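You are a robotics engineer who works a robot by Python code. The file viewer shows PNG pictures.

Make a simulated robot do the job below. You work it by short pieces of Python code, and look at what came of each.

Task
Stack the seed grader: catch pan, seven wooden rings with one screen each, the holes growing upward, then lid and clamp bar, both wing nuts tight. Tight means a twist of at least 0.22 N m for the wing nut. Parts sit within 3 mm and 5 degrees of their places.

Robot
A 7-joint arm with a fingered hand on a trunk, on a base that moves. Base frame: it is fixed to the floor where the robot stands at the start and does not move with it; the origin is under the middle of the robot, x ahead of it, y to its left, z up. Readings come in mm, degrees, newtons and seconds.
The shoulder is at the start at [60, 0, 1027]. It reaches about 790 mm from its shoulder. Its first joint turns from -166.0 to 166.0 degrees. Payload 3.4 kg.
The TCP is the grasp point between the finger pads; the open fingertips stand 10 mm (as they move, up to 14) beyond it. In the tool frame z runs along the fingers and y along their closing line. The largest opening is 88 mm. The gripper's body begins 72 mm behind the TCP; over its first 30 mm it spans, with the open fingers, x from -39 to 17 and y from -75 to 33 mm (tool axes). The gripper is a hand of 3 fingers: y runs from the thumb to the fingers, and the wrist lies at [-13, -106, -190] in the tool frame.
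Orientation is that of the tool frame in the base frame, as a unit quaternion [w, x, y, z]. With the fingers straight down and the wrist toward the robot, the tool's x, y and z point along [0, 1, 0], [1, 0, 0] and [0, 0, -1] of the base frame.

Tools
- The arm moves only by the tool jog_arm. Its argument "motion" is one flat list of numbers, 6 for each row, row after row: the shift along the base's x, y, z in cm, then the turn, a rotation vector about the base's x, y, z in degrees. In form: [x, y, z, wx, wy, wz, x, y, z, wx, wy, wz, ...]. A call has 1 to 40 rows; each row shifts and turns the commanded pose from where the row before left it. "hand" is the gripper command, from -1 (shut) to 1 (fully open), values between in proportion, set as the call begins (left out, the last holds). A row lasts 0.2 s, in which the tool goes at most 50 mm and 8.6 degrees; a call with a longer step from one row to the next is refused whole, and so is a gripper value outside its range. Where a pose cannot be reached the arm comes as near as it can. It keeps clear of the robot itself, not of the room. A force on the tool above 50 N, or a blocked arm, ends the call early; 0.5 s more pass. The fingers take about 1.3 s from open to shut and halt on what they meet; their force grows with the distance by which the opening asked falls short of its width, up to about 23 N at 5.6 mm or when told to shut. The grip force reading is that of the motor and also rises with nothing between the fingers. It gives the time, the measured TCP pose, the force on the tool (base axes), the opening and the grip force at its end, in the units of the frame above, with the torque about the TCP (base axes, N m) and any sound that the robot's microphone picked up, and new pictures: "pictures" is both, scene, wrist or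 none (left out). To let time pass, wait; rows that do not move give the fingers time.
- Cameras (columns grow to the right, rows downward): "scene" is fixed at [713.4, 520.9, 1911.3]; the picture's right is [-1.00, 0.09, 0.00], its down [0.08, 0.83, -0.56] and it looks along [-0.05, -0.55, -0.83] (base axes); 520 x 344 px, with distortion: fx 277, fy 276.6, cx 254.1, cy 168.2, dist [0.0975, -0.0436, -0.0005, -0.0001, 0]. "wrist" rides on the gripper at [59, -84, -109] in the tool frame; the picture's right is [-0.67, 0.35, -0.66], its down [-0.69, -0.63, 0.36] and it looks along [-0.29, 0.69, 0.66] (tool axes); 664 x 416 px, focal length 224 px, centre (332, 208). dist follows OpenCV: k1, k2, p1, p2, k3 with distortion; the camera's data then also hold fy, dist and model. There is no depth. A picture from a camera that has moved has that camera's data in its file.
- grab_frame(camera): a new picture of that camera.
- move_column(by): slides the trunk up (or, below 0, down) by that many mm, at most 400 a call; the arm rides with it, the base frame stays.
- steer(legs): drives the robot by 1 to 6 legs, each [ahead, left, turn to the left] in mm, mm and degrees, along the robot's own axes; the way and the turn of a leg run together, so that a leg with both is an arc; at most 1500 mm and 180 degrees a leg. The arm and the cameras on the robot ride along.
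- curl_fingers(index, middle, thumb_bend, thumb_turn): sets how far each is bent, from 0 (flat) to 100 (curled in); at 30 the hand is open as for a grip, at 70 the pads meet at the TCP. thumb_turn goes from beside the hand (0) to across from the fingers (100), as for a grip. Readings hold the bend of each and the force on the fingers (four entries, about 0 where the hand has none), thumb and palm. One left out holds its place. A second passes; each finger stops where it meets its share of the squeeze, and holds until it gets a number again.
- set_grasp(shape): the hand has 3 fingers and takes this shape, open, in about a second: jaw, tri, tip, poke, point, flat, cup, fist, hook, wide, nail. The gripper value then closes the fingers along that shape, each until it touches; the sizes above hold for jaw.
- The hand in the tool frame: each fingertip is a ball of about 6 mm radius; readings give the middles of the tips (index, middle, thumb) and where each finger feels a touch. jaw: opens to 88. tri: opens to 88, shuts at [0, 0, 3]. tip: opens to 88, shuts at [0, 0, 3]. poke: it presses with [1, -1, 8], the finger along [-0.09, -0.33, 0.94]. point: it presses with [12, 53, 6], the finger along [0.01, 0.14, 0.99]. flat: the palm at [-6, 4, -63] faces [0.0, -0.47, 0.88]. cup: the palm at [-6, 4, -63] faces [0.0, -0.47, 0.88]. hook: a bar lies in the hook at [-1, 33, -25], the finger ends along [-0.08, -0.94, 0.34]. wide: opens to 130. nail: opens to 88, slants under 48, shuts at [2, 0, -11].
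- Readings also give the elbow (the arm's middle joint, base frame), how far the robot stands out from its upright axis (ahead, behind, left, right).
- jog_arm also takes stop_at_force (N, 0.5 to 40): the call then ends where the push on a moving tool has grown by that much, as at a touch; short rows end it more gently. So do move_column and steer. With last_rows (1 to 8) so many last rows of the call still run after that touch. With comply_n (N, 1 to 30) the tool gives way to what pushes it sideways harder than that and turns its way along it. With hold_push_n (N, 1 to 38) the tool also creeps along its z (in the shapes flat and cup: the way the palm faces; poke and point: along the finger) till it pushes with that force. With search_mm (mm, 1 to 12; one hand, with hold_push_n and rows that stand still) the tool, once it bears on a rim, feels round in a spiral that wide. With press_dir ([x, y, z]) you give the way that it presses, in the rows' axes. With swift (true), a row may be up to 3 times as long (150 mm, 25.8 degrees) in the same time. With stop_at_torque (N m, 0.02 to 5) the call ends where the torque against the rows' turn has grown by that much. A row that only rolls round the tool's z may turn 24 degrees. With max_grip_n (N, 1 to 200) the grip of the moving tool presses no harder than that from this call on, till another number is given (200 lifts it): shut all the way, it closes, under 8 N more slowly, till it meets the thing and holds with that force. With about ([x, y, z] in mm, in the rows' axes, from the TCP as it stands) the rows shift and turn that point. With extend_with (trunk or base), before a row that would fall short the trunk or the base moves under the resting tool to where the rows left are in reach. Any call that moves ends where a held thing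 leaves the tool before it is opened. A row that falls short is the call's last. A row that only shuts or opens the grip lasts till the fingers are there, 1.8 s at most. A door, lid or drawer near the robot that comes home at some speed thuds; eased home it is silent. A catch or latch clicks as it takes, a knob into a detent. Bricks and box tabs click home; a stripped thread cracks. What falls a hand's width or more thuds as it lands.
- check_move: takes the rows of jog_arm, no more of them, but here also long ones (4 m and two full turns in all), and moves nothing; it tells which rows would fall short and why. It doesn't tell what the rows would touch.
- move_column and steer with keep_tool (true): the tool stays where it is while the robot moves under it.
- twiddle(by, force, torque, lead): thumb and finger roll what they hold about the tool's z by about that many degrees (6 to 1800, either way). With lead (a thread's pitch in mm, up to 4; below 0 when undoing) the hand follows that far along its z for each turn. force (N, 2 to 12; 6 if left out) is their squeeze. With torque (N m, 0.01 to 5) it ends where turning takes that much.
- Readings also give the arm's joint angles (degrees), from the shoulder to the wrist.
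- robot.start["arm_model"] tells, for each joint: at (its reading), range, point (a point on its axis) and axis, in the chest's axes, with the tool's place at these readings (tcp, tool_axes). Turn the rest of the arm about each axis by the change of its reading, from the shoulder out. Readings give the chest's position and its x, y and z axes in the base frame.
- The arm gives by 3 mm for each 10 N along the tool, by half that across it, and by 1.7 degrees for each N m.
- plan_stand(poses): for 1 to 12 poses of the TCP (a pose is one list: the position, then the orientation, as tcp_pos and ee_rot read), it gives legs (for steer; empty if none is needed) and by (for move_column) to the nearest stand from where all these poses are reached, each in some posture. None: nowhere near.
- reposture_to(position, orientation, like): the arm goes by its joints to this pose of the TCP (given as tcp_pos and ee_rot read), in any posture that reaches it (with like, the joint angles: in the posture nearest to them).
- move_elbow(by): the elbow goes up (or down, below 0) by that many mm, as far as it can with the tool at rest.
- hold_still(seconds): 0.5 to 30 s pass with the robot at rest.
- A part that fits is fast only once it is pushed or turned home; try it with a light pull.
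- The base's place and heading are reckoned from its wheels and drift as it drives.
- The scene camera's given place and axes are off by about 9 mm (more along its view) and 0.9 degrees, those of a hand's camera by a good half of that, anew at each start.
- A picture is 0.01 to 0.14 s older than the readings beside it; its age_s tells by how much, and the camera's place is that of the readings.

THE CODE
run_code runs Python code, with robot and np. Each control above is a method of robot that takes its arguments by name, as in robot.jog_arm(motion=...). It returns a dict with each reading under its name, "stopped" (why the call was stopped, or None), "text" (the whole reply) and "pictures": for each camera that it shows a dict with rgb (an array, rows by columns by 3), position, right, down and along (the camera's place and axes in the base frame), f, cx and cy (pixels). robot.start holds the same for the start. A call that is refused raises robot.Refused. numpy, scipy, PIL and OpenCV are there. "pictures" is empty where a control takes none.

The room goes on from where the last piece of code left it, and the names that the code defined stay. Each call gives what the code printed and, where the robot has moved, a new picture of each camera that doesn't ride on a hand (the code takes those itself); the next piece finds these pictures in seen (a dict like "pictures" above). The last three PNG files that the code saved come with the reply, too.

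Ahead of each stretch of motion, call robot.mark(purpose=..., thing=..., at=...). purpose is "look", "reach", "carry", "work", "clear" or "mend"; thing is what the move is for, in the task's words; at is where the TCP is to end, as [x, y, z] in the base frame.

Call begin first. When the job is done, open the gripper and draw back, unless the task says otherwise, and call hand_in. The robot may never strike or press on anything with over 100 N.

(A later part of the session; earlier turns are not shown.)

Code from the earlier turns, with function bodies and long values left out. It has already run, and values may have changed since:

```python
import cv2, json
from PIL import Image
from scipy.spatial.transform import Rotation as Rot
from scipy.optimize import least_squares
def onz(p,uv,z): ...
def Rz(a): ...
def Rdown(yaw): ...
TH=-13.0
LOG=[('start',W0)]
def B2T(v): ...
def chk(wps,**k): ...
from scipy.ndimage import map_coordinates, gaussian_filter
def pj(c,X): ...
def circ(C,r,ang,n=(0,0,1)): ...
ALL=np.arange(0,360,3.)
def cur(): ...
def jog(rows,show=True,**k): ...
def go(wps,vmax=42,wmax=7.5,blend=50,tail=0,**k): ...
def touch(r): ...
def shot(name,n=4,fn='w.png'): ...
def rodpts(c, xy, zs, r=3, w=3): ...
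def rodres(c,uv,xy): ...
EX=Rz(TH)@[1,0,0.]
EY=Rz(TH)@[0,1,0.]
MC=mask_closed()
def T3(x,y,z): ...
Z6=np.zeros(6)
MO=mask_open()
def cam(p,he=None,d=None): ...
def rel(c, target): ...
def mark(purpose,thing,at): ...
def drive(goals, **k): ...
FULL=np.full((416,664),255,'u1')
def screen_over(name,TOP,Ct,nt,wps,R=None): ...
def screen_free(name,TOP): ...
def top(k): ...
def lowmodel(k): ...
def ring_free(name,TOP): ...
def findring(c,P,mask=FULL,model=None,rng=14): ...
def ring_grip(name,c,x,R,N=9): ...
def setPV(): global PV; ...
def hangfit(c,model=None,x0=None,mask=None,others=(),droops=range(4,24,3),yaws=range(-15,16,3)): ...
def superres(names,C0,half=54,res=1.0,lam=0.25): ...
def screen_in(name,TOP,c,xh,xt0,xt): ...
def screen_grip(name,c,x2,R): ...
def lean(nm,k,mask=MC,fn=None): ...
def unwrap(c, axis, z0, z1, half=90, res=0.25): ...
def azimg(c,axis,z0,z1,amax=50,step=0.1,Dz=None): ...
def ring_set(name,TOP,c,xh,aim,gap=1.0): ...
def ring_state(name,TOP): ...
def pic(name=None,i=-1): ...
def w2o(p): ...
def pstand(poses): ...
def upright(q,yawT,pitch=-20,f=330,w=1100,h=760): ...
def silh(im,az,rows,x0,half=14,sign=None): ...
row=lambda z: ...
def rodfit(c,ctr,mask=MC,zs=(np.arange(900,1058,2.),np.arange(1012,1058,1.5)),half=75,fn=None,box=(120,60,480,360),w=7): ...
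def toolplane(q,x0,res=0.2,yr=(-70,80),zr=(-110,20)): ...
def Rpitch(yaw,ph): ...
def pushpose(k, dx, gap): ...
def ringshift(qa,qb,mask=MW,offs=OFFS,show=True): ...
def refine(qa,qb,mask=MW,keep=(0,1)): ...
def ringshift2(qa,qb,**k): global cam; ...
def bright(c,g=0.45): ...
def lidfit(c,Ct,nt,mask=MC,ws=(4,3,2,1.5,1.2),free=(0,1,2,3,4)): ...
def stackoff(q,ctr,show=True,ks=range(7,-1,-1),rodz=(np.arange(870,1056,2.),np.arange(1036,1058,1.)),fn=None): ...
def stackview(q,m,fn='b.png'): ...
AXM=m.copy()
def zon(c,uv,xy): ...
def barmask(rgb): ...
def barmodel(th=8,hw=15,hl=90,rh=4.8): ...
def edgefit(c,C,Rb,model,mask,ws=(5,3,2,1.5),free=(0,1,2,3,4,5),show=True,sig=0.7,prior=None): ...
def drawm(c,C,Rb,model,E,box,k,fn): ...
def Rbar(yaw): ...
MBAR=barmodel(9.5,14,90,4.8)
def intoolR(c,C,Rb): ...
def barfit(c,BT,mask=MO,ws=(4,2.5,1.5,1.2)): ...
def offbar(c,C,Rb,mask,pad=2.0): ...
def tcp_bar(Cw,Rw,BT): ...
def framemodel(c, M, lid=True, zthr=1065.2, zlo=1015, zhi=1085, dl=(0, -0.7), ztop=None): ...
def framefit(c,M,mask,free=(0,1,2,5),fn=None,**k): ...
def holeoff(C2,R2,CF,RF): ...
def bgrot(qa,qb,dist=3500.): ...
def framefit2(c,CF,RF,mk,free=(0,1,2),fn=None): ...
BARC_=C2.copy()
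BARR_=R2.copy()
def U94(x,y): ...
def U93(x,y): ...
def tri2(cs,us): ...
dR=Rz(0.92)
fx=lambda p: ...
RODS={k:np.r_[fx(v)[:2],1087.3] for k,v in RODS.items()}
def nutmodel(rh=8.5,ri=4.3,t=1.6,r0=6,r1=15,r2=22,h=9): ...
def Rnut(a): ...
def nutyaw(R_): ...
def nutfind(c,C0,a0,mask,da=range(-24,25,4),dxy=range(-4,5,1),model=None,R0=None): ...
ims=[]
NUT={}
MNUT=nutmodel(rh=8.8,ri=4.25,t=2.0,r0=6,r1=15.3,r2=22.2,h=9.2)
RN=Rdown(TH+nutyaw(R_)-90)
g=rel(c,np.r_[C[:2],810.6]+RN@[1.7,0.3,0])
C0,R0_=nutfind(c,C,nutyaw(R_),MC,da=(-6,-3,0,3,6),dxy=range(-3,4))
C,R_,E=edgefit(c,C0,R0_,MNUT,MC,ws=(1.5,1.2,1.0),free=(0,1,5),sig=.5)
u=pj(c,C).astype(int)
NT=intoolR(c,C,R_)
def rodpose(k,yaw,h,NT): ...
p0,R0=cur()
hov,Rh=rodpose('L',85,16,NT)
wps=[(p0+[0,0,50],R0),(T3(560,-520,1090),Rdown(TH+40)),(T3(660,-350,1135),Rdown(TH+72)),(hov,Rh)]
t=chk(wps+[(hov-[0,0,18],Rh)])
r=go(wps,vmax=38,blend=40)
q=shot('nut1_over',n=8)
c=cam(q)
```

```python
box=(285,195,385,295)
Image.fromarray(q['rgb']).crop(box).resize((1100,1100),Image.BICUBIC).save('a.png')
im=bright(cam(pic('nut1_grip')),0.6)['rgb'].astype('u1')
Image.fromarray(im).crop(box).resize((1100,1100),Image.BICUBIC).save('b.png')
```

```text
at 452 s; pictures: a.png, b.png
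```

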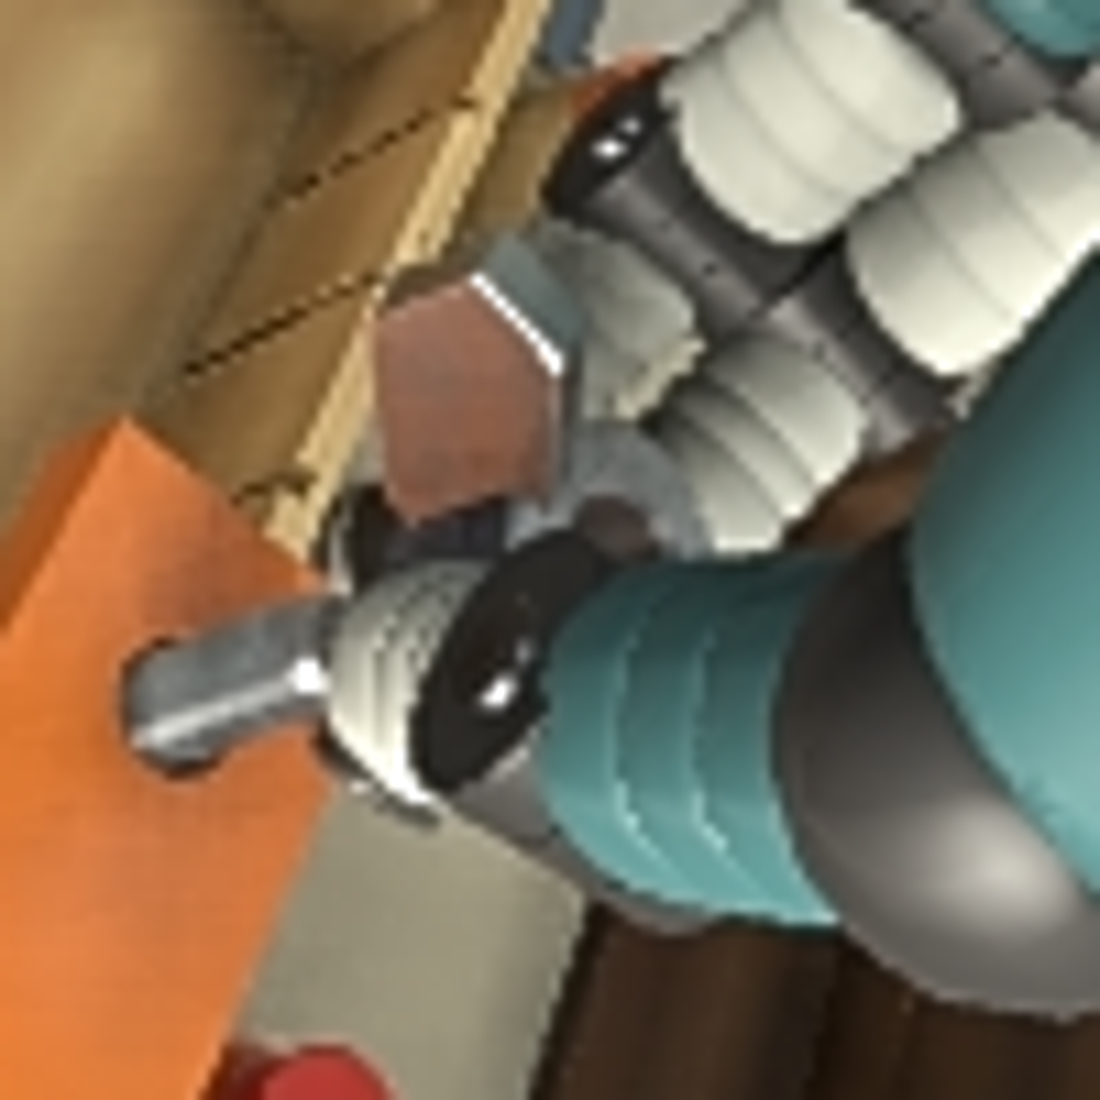

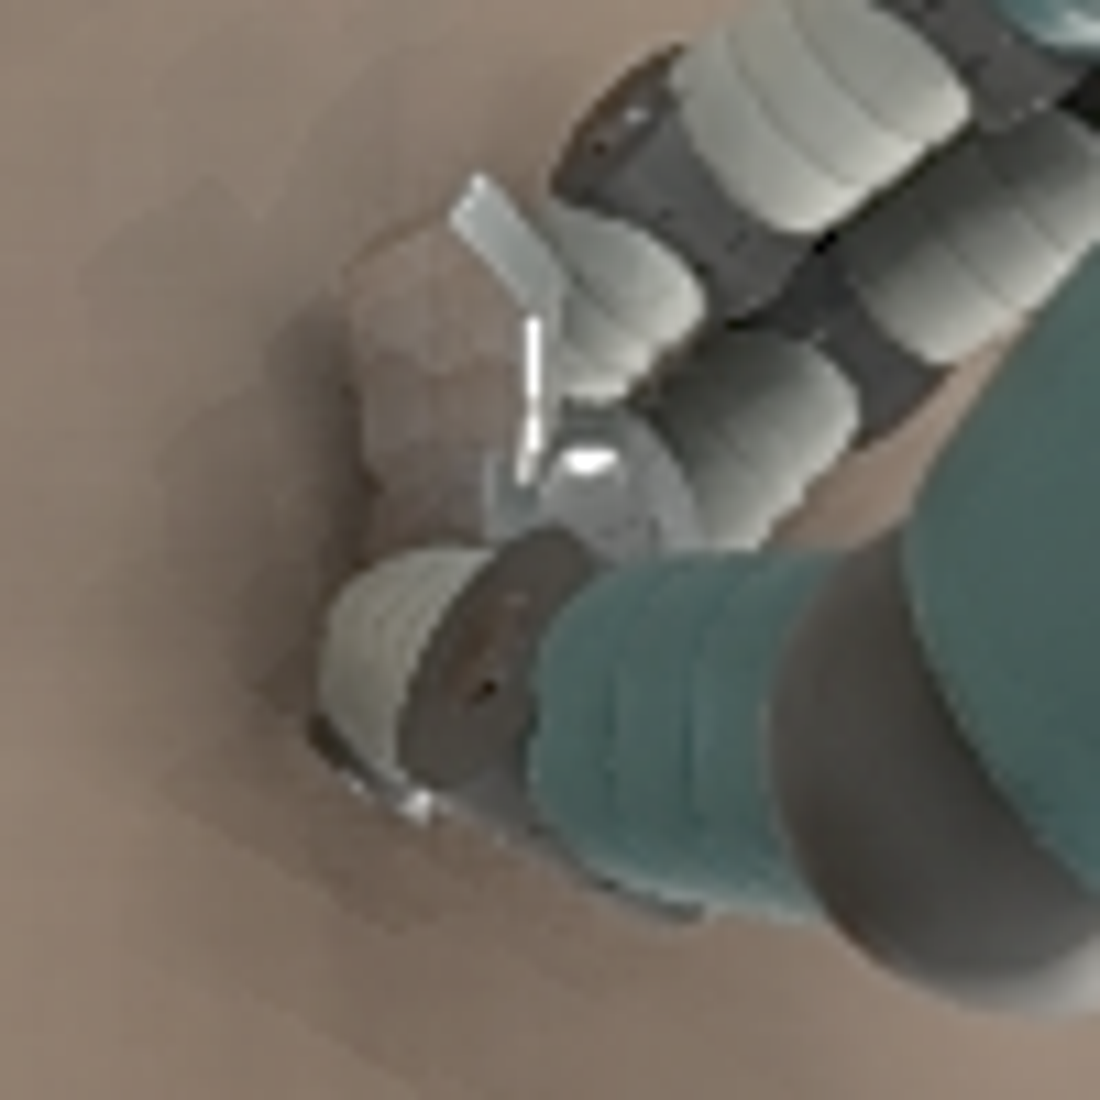

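```python
cd=cam(pic('nut1_down'));Cd,Rd,E=edgefit(cd,*NUT['far'],MNUT,FULL&MO,ws=(3,2,1.5,1.0),free=(0,1,5),sig=.5,show=False)
C0,R0_=nutfind(cd,NUT['far'][0],nutyaw(NUT['far'][1]),MO,da=(0,),dxy=range(-3,4));Cd,Rd,E=edgefit(cd,C0,R0_,MNUT,MO,ws=(1.5,1.2,1.0),free=(0,1,5),sig=.5)
def planeview(c,C,R_,y,res=0.05,xr=(-26,26),zr=(-14,12),g=0.6):
    xs=np.arange(*xr,res);zs=np.arange(zr[1],zr[0],-res);X,Z=np.meshgrid(xs,zs);uv=pj(c,C+np.stack([X,np.full_like(X,y),Z],-1)@R_.T)
    im=np.ascontiguousarray(cv2.remap(bright(c,g)['rgb'].astype('u1'),uv[...,0].astype('f4'),uv[...,1].astype('f4'),cv2.INTER_CUBIC))
    for x in range(-25,26,5): i=int((x-xr[0])/res);im[::5,i]=(255,255,0);cv2.putText(im,str(x),(i+2,12),0,0.4,(255,0,0),1)
    for z in range(-10,11,5): i=int((zr[1]-z)/res);im[i,::5]=(255,255,0);cv2.putText(im,str(z),(2,i-2),0,0.4,(255,0,0),1)
    return im
side=np.sign((Rd.T@(cd['position']-Cd))[1]);print(side,Rd.T@(cd['position']-Cd))
c95=cam(LOG[95][1]);C5,R5=nutfind(c95,T3(466.5,-676.5,810.5),14,FULL,da=(0,));C5,R5,E=edgefit(c95,C5,R5,MNUT,FULL,ws=(1.5,1.2,1.0),free=(0,1,5),sig=.5)
Image.fromarray(np.vstack([planeview(cd,Cd,Rd,2*side),planeview(c95,C5,R5,2*np.sign((R5.T@(c95['position']-C5))[1]))])).save('a.png')
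```

```text
C [ 465.85 -741.67  810.5 ] tool [-3.12  0.9  -0.06] rot in tool  med 0.20 n 71 inl 0.86
1.0 [61.75 83.35 98.81]
C [ 465.91 -676.97  810.5 ] tool [-86.86 -46.46   2.5 ] rot in tool  med 0.26 n 91 inl 0.91
at 452 s; pictures: a.png
```

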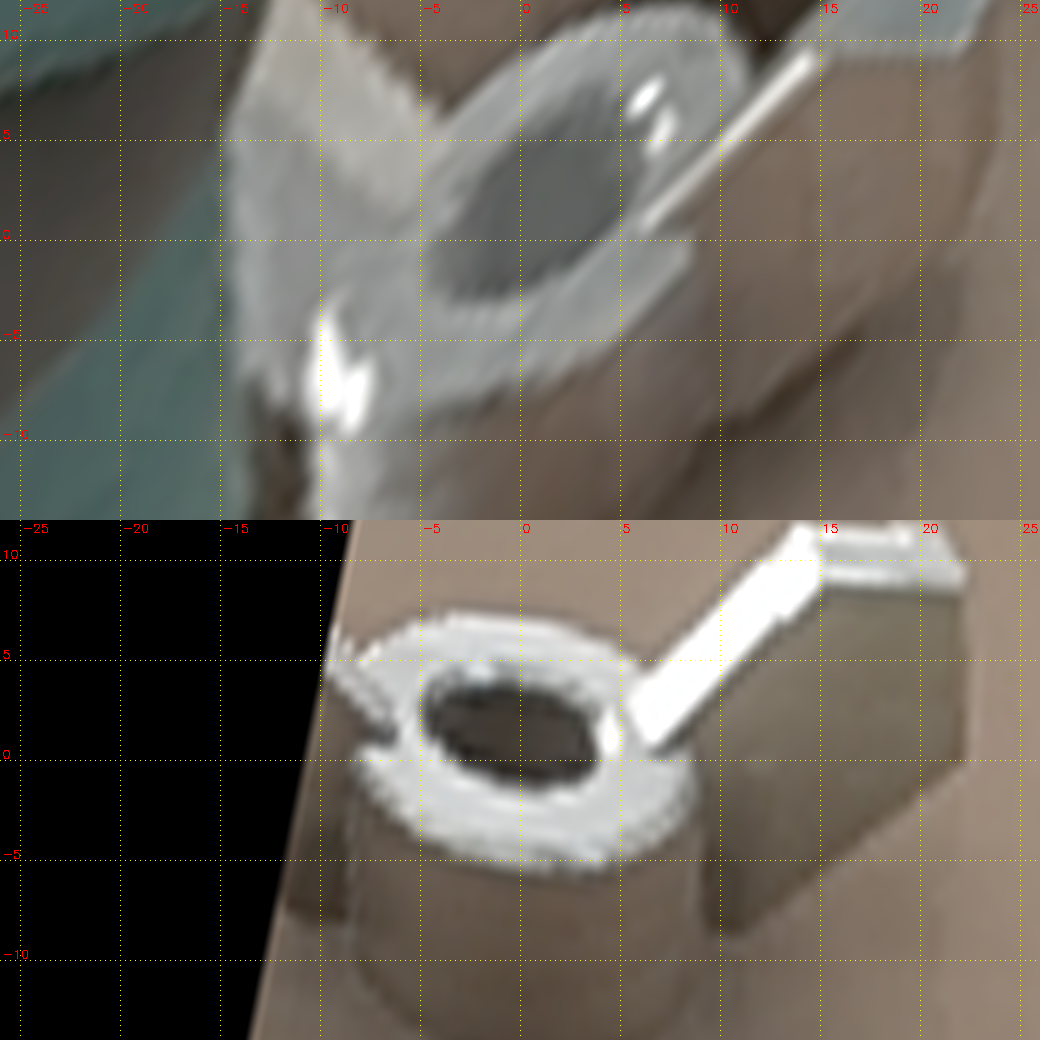

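```python
def wingmodel():
    P=[];T=[]
    def line(a,b,n):
        a,b=np.array(a,float),np.array(b,float)
        for s in np.linspace(.15,.85,n): P.append(a+s*(b-a));T.append((b-a)/np.linalg.norm(b-a))
    t=2.0;poly=[(6.5,.5),(15.1,9.2),(22.2,9.2),(22.2,0),(11,-8.6)]
    for a,b,n in zip(poly[:-1],poly[1:],(8,7,7,9)): line((a[0],t,a[1]),(b[0],t,b[1]),n)
    line((9,-t,3),(15.1,-t,9.2),6);line((15.1,-t,9.2),(22.2,-t,9.2),7);line((22.2,t,9.2),(22.2,-t,9.2),4);line((22.2,-t,9.2),(22.2,-t,0),6)
    for r_,rng in ((8.8,list(range(-150,-45,8))+list(range(22,62,8))),(4.25,range(-160,10,12))):
        for a in np.radians(list(rng)): P.append([r_*np.cos(a),r_*np.sin(a),0]);T.append([-np.sin(a),np.cos(a),0])
    return np.array(P),np.array(T)
MWING=wingmodel()
MTH=np.full((416,664),255,'u1');cv2.fillPoly(MTH,[np.array([(313,252),(320,244),(332,243),(338,242),(345,244),(360,243),(400,200),(400,300),(313,300)],'i4')],0)
c=cam(pic('nut1_over'))
obs=[((474,281),(22.2,2,9.2)),((556,372),(15.1,2,9.2)),((378,312),(22.2,2,0)),((410,524),(8.7,2,-8.6)),((512,238),(22.2,-2,9.2)),((612,535),(0,0,0))]
U=np.array([[285+u/11-.5,195+v/11-.5] for (u,v),_ in obs]);X=np.array([p for _,p in obs],float)
R0_=c['R']@np.diag([1,-1,-1.]);C0=c['tcp']+c['R']@[-3.5,1,0]
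def f(x): return np.r_[(pj(c,C0+x[:3]+X@(Rot.from_rotvec(x[3:]).as_matrix()@R0_).T)-U).ravel(),x[:3]/4,x[3:]/0.3]
x=least_squares(f,np.zeros(6)).x;Cn,Rn=C0+x[:3],Rot.from_rotvec(x[3:]).as_matrix()@R0_;print(f(x).round(1))
def nutinfo(c,C,R_):
    Ct,Rt=intoolR(c,C,R_);print('nut in tool',Ct.round(2),'rot',np.degrees(Rot.from_matrix(Rt@np.diag([1,-1,-1.])).as_rotvec()).round(1),'bottom',(Ct-10*Rt[:,2]).round(2));return Ct,Rt
nutinfo(c,Cn,Rn)
def zprior(c): return lambda C,R_:np.array([((c['R'].T@(C-c['tcp']))[2]+0.3)/0.5])
Cn,Rn,E=edgefit(bright(c,.7),Cn,Rn,MWING,MTH,ws=(1.5,1.2,1.0),sig=.5,prior=zprior(c));NT=nutinfo(c,Cn,Rn)
drawm(c,Cn,Rn,MWING,E,box,11,'a.png')
cg=cam(pic('nut1_grip'));Cg,Rg,E=edgefit(bright(cg,.7),cg['tcp']+cg['R']@[-3,1.5,0],cg['R']@np.diag([1,-1,-1.]),MWING,MTH,ws=(3,2,1.5,1.2,1.0),sig=.5,prior=zprior(cg));nutinfo(cg,Cg,Rg)
drawm(bright(cg,.6),Cg,Rg,MWING,E,box,11,'b.png')
```

```text
[ 0.6  0.   0.6 -0.1 -1.3  0.9  0.1 -1.4 -0.4 -0.8  0.3  1.4  0.8  0.5 -0.4  0.2  0.3  0.1]
nut in tool [-5.91  3.84  1.52] rot [-1.1  5.2 -2. ] bottom [-5.    4.02 11.48]
C [ 704.33 -301.87 1113.02] tool [-5.52  1.68 -0.3 ] rot in tool  med 0.18 n 78 inl 0.95
nut in tool [-5.52  1.68 -0.3 ] rot [0.3 3.6 1.4] bottom [-4.9   1.63  9.68]
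C [ 480.43 -747.58  797.11] tool [-10.32  14.81  13.09] rot in tool  med 0.24 n 75 inl 0.76
nut in tool [-10.32  14.81  13.09] rot [-2.5 -6.4  1.7] bottom [-11.43  15.23  23.02]
at 452 s; pictures: a.png, b.png
```

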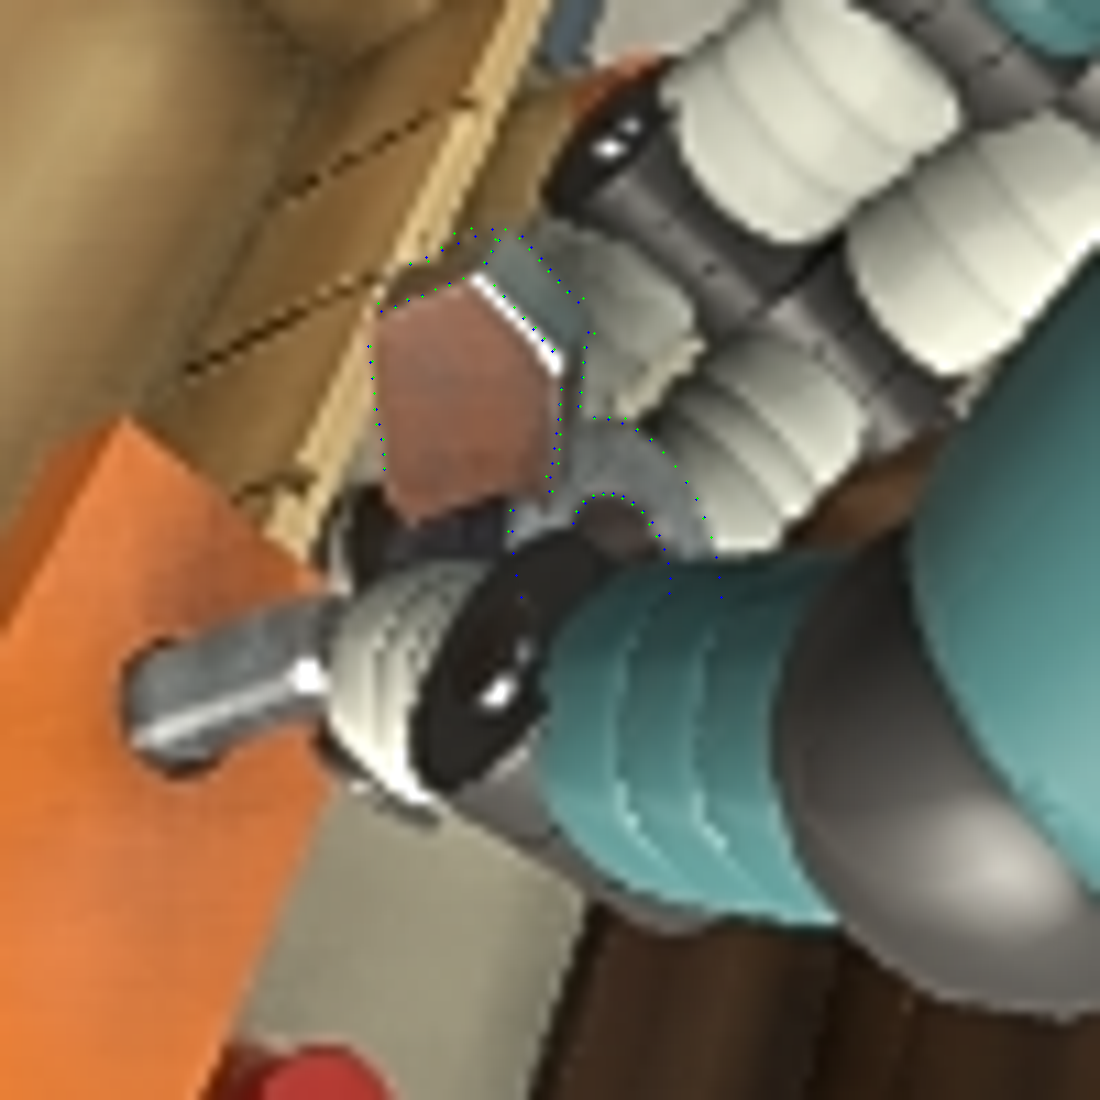

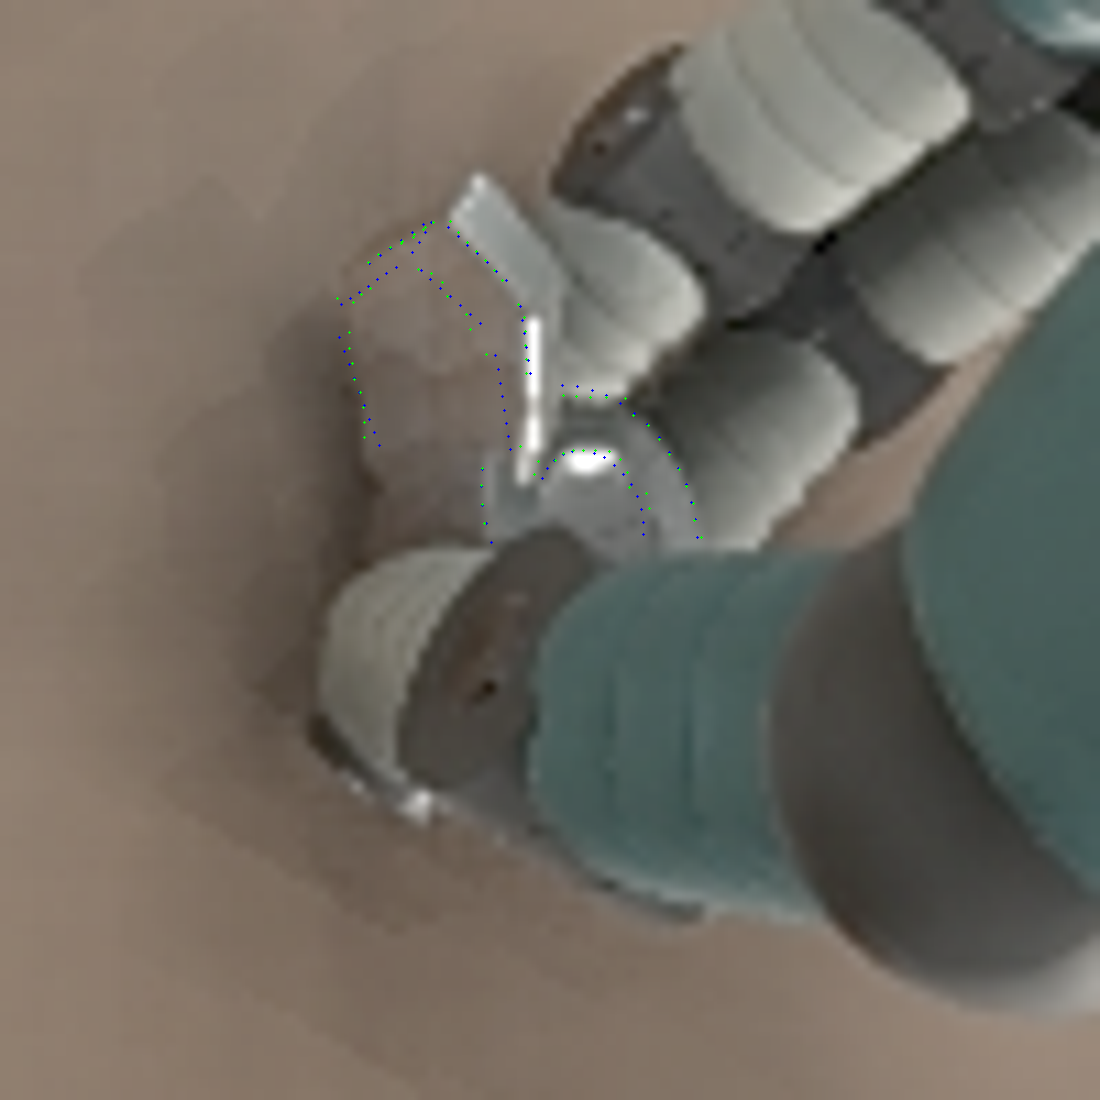

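```python
cf=cam(pic('bar_free'))
Cb0,Rb0,E=edgefit(cf,fx(BARC_),dR@BARR_,MBAR,MO,ws=(2,1.5,1.2))
mk=offbar(cf,Cb0,Rb0,MO);mdl=framemodel(cf,AXM,zlo=1015,zhi=1085)
keep=~((abs(mdl[1][:,2])<.5)&(mdl[0][:,2]>-30));mdl=(mdl[0][keep],mdl[1][keep])
m2=mk.copy()
for sx in (74,-74): cv2.fillPoly(m2,[cv2.convexHull(np.round(np.vstack([pj(cf,circ(Cb0+Rb0@[sx,0,z],6,ALL)) for z in (5,22)])).astype('i4'))],255)
keep=~((abs(mdl[1][:,2])>.5)&(mdl[0][:,2]<-15)&(mk[pj(cf,np.r_[AXM,1088]+mdl[0]@Rbar(TH).T)[:,1].astype(int).clip(0,415),pj(cf,np.r_[AXM,1088]+mdl[0]@Rbar(TH).T)[:,0].astype(int).clip(0,663)]==0));mdl=(mdl[0][keep],mdl[1][keep])
CFb,RFb,E=edgefit(bright(cf,.7),np.r_[AXM,1087.3],Rbar(TH-0.5),mdl,m2,ws=(2,1.5,1.2),free=(0,1,2));drawm(cf,CFb,RFb,mdl,E,(150,100,470,370),4,'b.png')
RODB={k:np.linalg.inv(Rb0)@(CFb+RFb@[sx,0,0]-Cb0) for k,sx in (('L',74),('R',-74))};print(RODB)
def barvis(c,C,Rb,th=9.7):
    camb=np.linalg.inv(Rb)@(c['position']-C);P=[];T=[]
    def line(a,b,n):
        a,b=np.array(a,float),np.array(b,float)
        for s in np.linspace(.04,.96,n): P.append(a+s*(b-a));T.append((b-a)/np.linalg.norm(b-a))
    for s in (1,-1):
        line((-90,14*s,0),(90,14*s,0),70);line((90*s,-14,0),(90*s,14,0),24)
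        if s*camb[1]>22: line((-90,14*s,-th),(90,14*s,-th),30)
    for sx in (74,-74):
        a0=np.arctan2(camb[1],camb[0]-sx)
        for a in a0+np.radians(np.arange(-90,91,12)): P.append([sx+4.8*np.cos(a),4.8*np.sin(a),0]);T.append([-np.sin(a),np.cos(a),0])
    return np.array(P),np.array(T)
def rodtip(c,k,mask,fn=None,free=(0,1,2,5)):
    mdl=barvis(c,Cb0,Rb0);C,R_,E=edgefit(c,Cb0,Rb0,mdl,mask,ws=(5,3,2,1.5,1.2),free=free)
    tip=C+R_@RODB[k]
    U=rodpts(c,tip[:2],np.arange(C[2]+3,C[2]+15,.7),4,2);U=U[[mask[int(u[1]),int(u[0])]>0 for u in U]];print('rod lateral residual',np.median(rodres(c,U,tip[:2])).round(2) if len(U) else None)
    if fn:
        u=pj(c,tip).astype(int);drawm(c,C,R_,mdl,np.vstack([E,U]),(u[0]-110,u[1]-50,u[0]+40,u[1]+110),7,fn)
    return tip,C,R_
MNH=MC.copy()&MTH;cv2.circle(MNH,(326,228),14,0,-1)
tip,Cb1,Rb1=rodtip(c,'L',MNH,'a.png')
nb=c['tcp']+c['R']@[-4.6,1.25,9.3];print('tip - nut bottom',B2T(tip-nb))
```

```text
C [ 701.88 -373.87 1068.1 ] tool [-0.4  -0.59 -0.27] rot in tool [ 0.74  0.34 -0.07] med 0.10 n 188 inl 0.89
C [ 701.87 -374.51 1086.81] tool [ -1.19  -0.32 -18.97] rot in tool [ 0.83  0.48 -0.67] med 0.21 n 106 inl 0.89
{'L': array([73.31, -0.75, 18.87]), 'R': array([-74.68,   0.82,  18.53])}
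C [ 702.71 -374.52 1067.75] tool [-10.2  -70.95  44.79] rot in tool [ 0.12 -0.3  86.03] med 0.10 n 129 inl 0.97
rod lateral residual 0.04
tip - nut bottom [ -0.18   1.03 -16.96]
at 452 s; pictures: b.png, a.png
```

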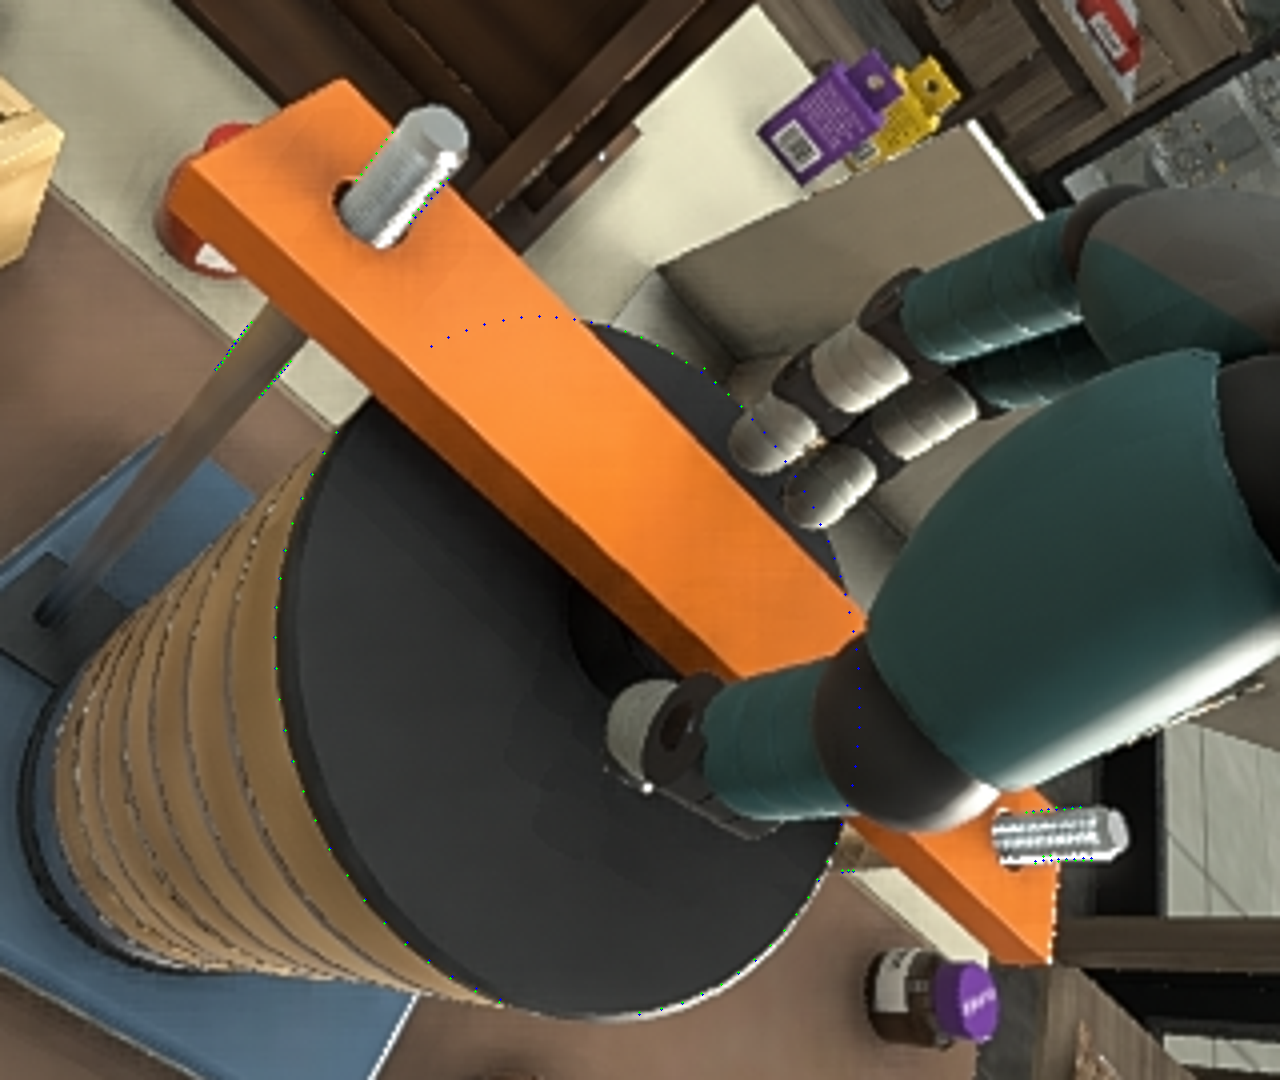

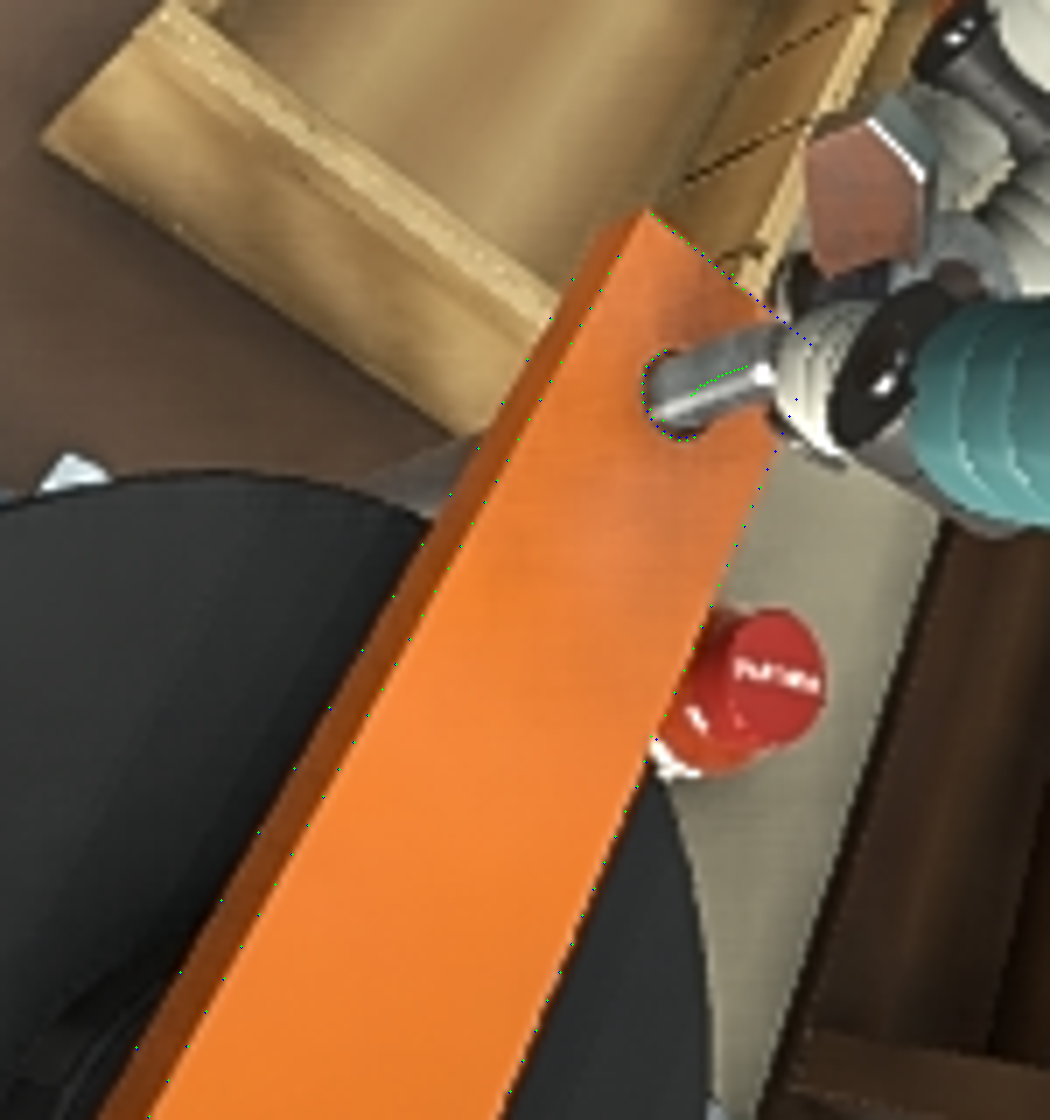

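```python
NB=np.array([-4.6,1.25,9.3]);nax=NT[1][:,2]   # nut's up axis in the tool
def levelnut(R,nax,k=0.85):
    v=R@nax;w=np.cross(v,[0,0,1.]);return Rot.from_rotvec(k*w).as_matrix()@R
Rl=levelnut(c['R'],nax)
tgt=tip+[0,0,3.2]-Rl@NB
r=go([(rel(c,tgt),Rl@c['R'].T@cur()[1])],vmax=7,wmax=1.6);touch(r)
def nutheld(c,NT,z0=-0.7,fn='a.png'):
    best=[]
    for dx in (-1.5,0,1.5):
      for dy in (-1,0,1):
        for a in (-4,0,4):
            C,R_,E=edgefit(bright(c,.7),c['tcp']+c['R']@(NT[0]+[dx,dy,0]),c['R']@NT[1]@Rz(a),MWING,MTH,ws=(1.5,1.2,1.0),sig=.5,prior=lambda C,R_:np.repeat(((c['R'].T@(C-c['tcp']))[2]-z0)/0.6,8),show=False)
            u=pj(c,C+MWING[0]@R_.T);img=gaussian_filter(bright(c,.7)['rgb'],(0.6,0.6,0));G=np.sqrt((np.gradient(img,axis=0)**2+np.gradient(img,axis=1)**2).sum(2))**.5*(MTH>0)
            best.append((map_coordinates(G,[u[:,1],u[:,0]],order=1).mean(),C,R_,E))
    best.sort(key=lambda b:-b[0]);_,C,R_,E=best[0];print([round(b[0],2) for b in best[:6]])
    if fn: drawm(c,C,R_,MWING,E,box,11,fn)
    return nutinfo(c,C,R_)
q=shot('nut1_near',n=8,fn=None);c=cam(q)
NT=nutheld(c,NT);NB=NT[0]-10*NT[1][:,2]
tip,Cb1,Rb1=rodtip(c,'L',MNH,'b.png');print('tip - nut bottom',B2T(tip-(c['tcp']+c['R']@NB)),'nut tilt',np.degrees((c['R']@NT[1][:,2])[:2]))
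```

```text
t 453.2 tcpT [ 698.8 -302.4 1098.7] F [-0.6, -0.1, -0.8] T [-0.01, 0.02, 0.0] w 9.8 gf 7.4 stop None []
  err [ 0.33 -0.33 -0.31] [0.01 0.38 0.05] joints [-14.0, 22.7, -23.8, 69.2, 46.2, 89.2, -93.7] chest z 1027.1
{'bend': [68.0, 64.0, 66.0, 100.0], 'finger forces': [2.3, 5.3, 0.0, 0.0, 6.9, 0.0], 'fingertips': [[4.8, 10.1, 2.4], [-9.7, 13.1, 3.0], [0.5, -11.4, 3.1]], 'touch': [[1.9, 7.4, 2.0], [-9.0, 8.9, 3.5], [-2.2, -7.9, 3.1]]}
[np.float64(4.85), np.float64(4.85), np.float64(4.85), np.float64(4.84), np.float64(4.84), np.float64(4.84)]
nut in tool [-5.41  1.43 -0.7 ] rot [1.7 3.4 0.3] bottom [-4.82  1.13  9.28]
C [ 701.93 -373.97 1067.57] tool [ -8.21 -71.53  31.56] rot in tool [ 2.18  1.95 86.06] med 0.10 n 115 inl 0.99
rod lateral residual None
tip - nut bottom [-1.3   0.62 -3.54] nut tilt [1.1 1.3]
at 453 s; pictures: scene, a.png, b.png
```

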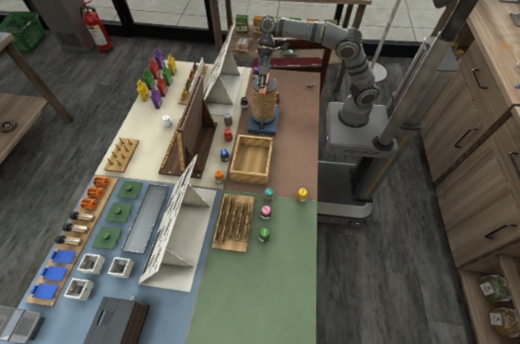

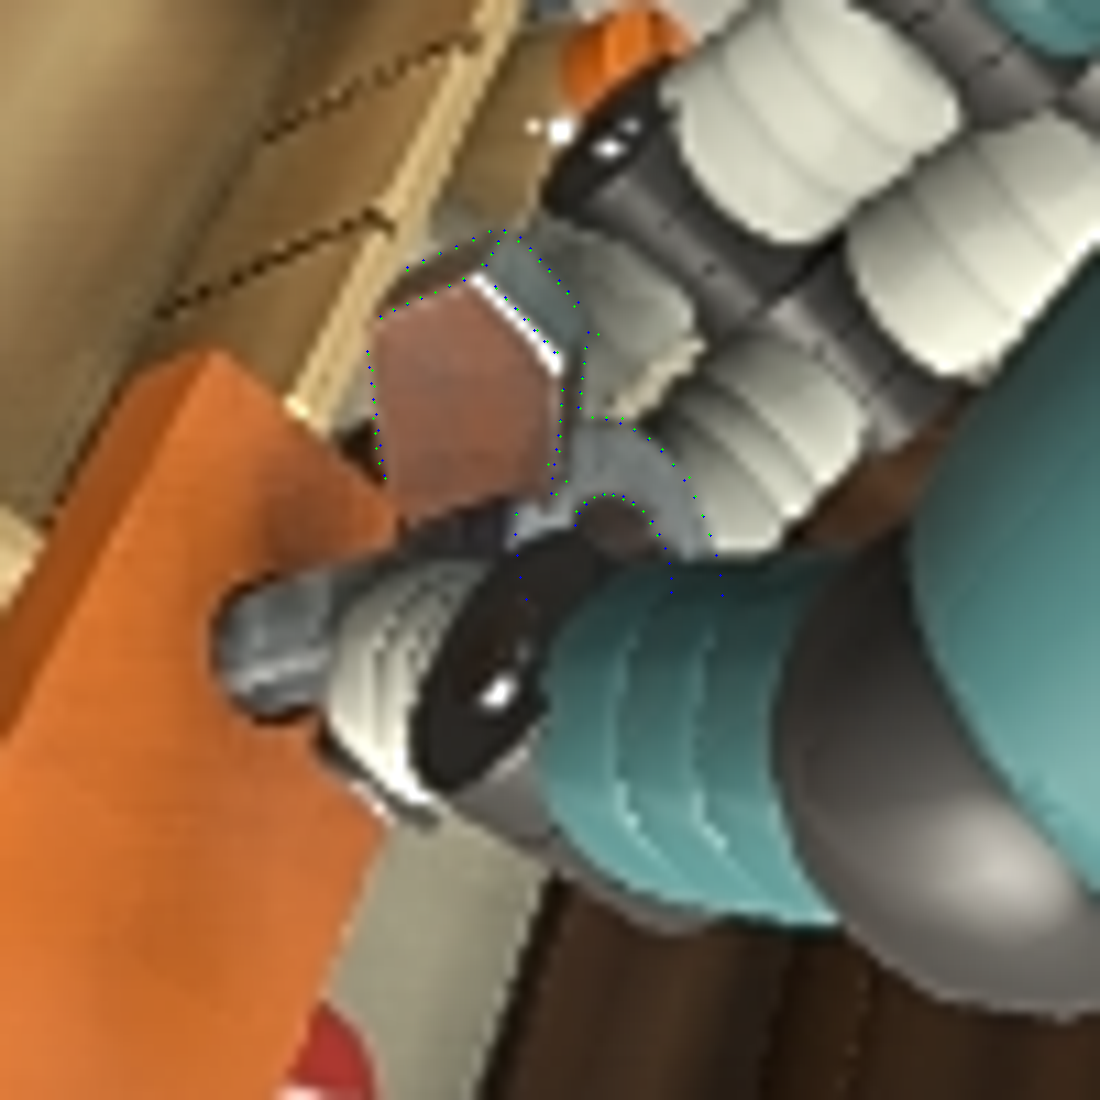

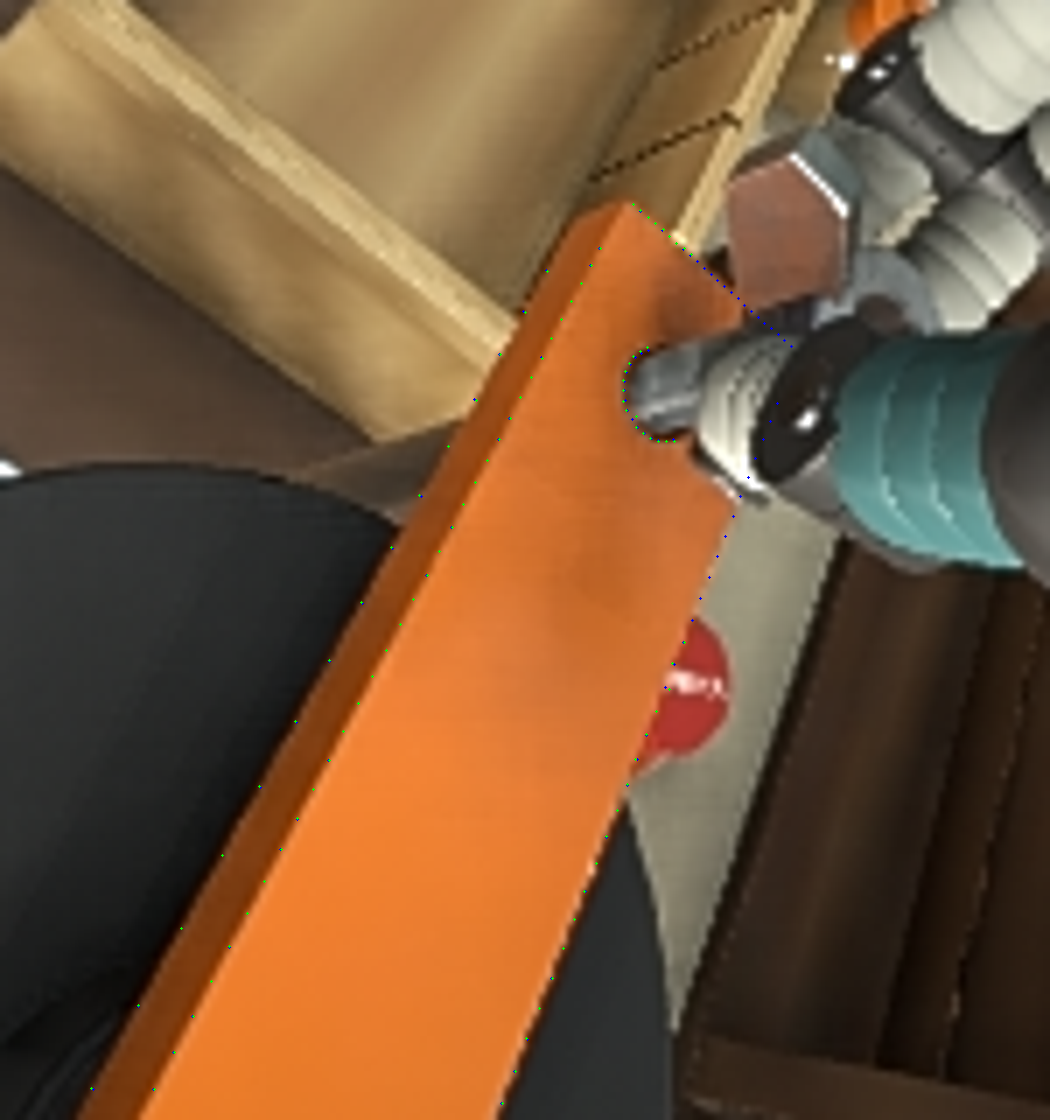

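```python
d=-1.15*EX+0.55*EY
rows=[np.r_[d[:2]/10,-0.05,0,0,0]]+[np.r_[0,0,-s/10,0,0,0] for s in (1.5,1.2,1,1,1,1,1,1)]
r=jog(rows,stop_at_force=2.5);touch(r)
q=shot('nut1_on',n=8,fn=None);c=cam(q)
NT=nutheld(c,NT);NB=NT[0]-10*NT[1][:,2]
tip,Cb1,Rb1=rodtip(c,'L',MNH,'b.png');print('tip - nut bottom',B2T(tip-(c['tcp']+c['R']@NB)),'nut tilt',np.degrees((c['R']@NT[1][:,2])[:2]))
```

```text
t 455.3 tcpT [ 697.4 -301.  1091.2] F [-0.7, -0.8, -0.3] T [-0.01, -0.02, 0.02] w 9.9 gf 7.7 stop None []
{'bend': [68.0, 64.0, 66.0, 100.0], 'finger forces': [2.3, 5.4, 0.0, 0.0, 7.0, 0.0], 'fingertips': [[4.8, 10.1, 2.4], [-9.7, 13.1, 3.0], [0.5, -11.4, 3.1]], 'touch': [[2.1, 7.1, 2.7], [-9.0, 9.3, 3.2], [-2.3, -7.0, 2.9]]}
[np.float64(4.84), np.float64(4.81), np.float64(4.81), np.float64(4.8), np.float64(4.76), np.float64(4.68)]
nut in tool [-5.47  2.09 -0.71] rot [ 6.  -3.   2.8] bottom [-5.97  1.04  9.23]
numpy/_core/fromnumeric.py:3860: RuntimeWarning: Mean of empty slice.
  return _methods._mean(a, axis=axis, dtype=dtype,
numpy/_core/_methods.py:144: RuntimeWarning: invalid value encountered in scalar divide
  ret = ret.dtype.type(ret / rcount)
C [  821.6  13319.33  1241.89] tool [ 1035.95 13581.32  -172.35] rot in tool [ -2.29   2.2  -92.03] med nan n 0 inl nan
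rod lateral residual None
Traceback (most recent call last):
  File "code179", line 6, in <module>
    tip,Cb1,Rb1=rodtip(c,'L',MNH,'b.png');print('tip - nut bottom',B2T(tip-(c['tcp']+c['R']@NB)),'nut tilt',np.degrees((c['R']@NT[1][:,2])[:2]))
                ~~~~~~^^^^^^^^^^^^^^^^^^^
  File "code177", line 27, in rodtip
    u=pj(c,tip).astype(int);drawm(c,C,R_,mdl,np.vstack([E,U]),(u[0]-110,u[1]-50,u[0]+40,u[1]+110),7,fn)
                                             ~~~~~~~~~^^^^^^^
ValueError: all the input array dimensions except for the concatenation axis must match exactly, but along dimension 1, the array at index 0 has size 2 and the array at index 1 has size 0
at 455 s; pictures: scene, a.png
```

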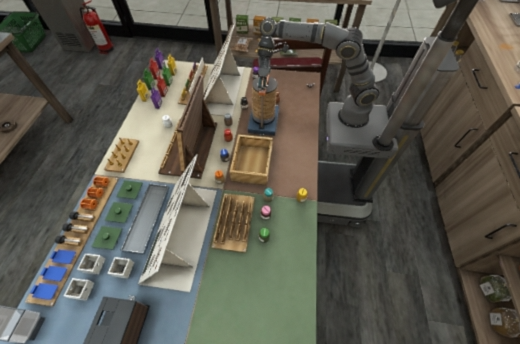

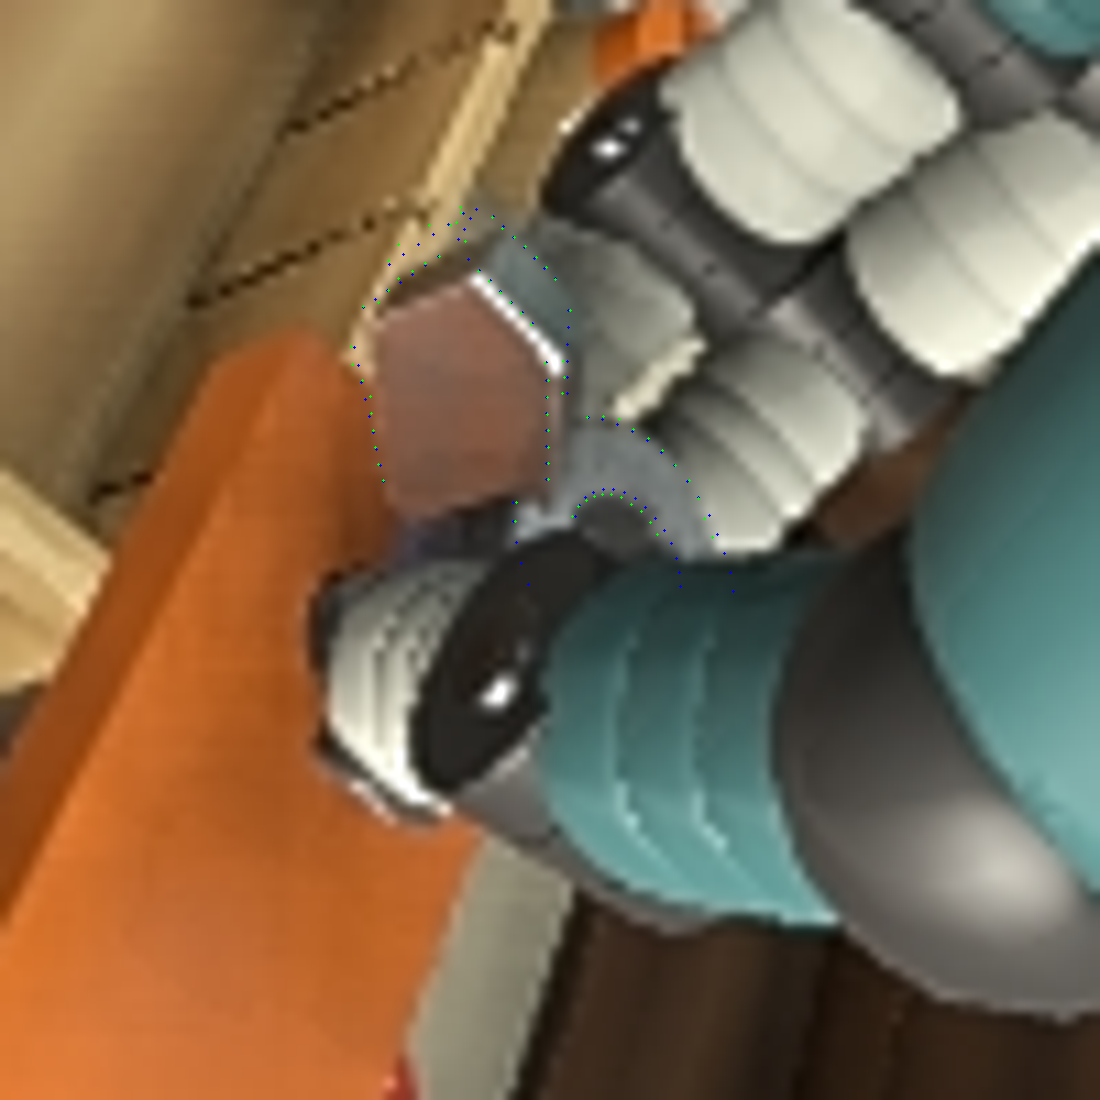

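```python
NT=(np.array([-5.41,1.43,-0.7]),np.array(Rot.from_rotvec(np.radians([1.2,3.4,0.6])).as_matrix()@np.diag([1,-1,-1.])));NB=NT[0]-10*NT[1][:,2]
rows=[np.r_[0,0,-s/10,0,0,0] for s in (1.2,)*10]
r=jog(rows,stop_at_force=3);touch(r)
q=shot('nut1_on',n=8);c=cam(q)
def rodtip(c,k,mask,fn=None,free=(0,1,2,5)):
    mdl=barvis(c,Cb0,Rb0);C,R_,E=edgefit(c,Cb0,Rb0,mdl,mask,ws=(4,3,2,1.5,1.2),free=free,prior=lambda C,R_:np.r_[(C-Cb0)/3,(R_-Rb0).ravel()*20])
    tip=C+R_@RODB[k]
    if fn:
        u=pj(c,tip).astype(int);drawm(c,C,R_,mdl,E,(u[0]-110,u[1]-60,u[0]+60,u[1]+110),6,fn)
    return tip,C,R_
tip,Cb1,Rb1=rodtip(c,'L',MNH,'b.png');print('tip - nut bottom',B2T(tip-(c['tcp']+c['R']@NB)))
```

```text
t 457.8 tcpT [ 696.9 -301.6 1081.9] F [0.2, 0.5, 0.6] T [-0.01, -0.03, 0.0] w 10.5 gf 11.1 stop stopped in row 10: the force on the tool changed by as much as was asked; the commanded pose now lies on the row's line, as far along as the tool got []
{'bend': [69.0, 64.0, 66.0, 100.0], 'finger forces': [3.9, 8.1, 0.0, 0.1, 9.9, 0.0], 'fingertips': [[4.9, 8.1, 1.8], [-9.7, 13.1, 3.0], [-0.3, -9.4, 1.3]], 'touch': [[2.1, 7.1, 1.8], [-7.9, 9.9, 3.0], [-0.7, -6.4, 1.2]]}
C [ 702.31 -373.86 1067.48] tool [-10.69 -71.78  14.61] rot in tool [ 2.19  1.97 86.09] med 0.10 n 88 inl 0.99
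tip - nut bottom [ 0.38  0.11 13.52]
at 458 s; pictures: scene, w.png, b.png
```

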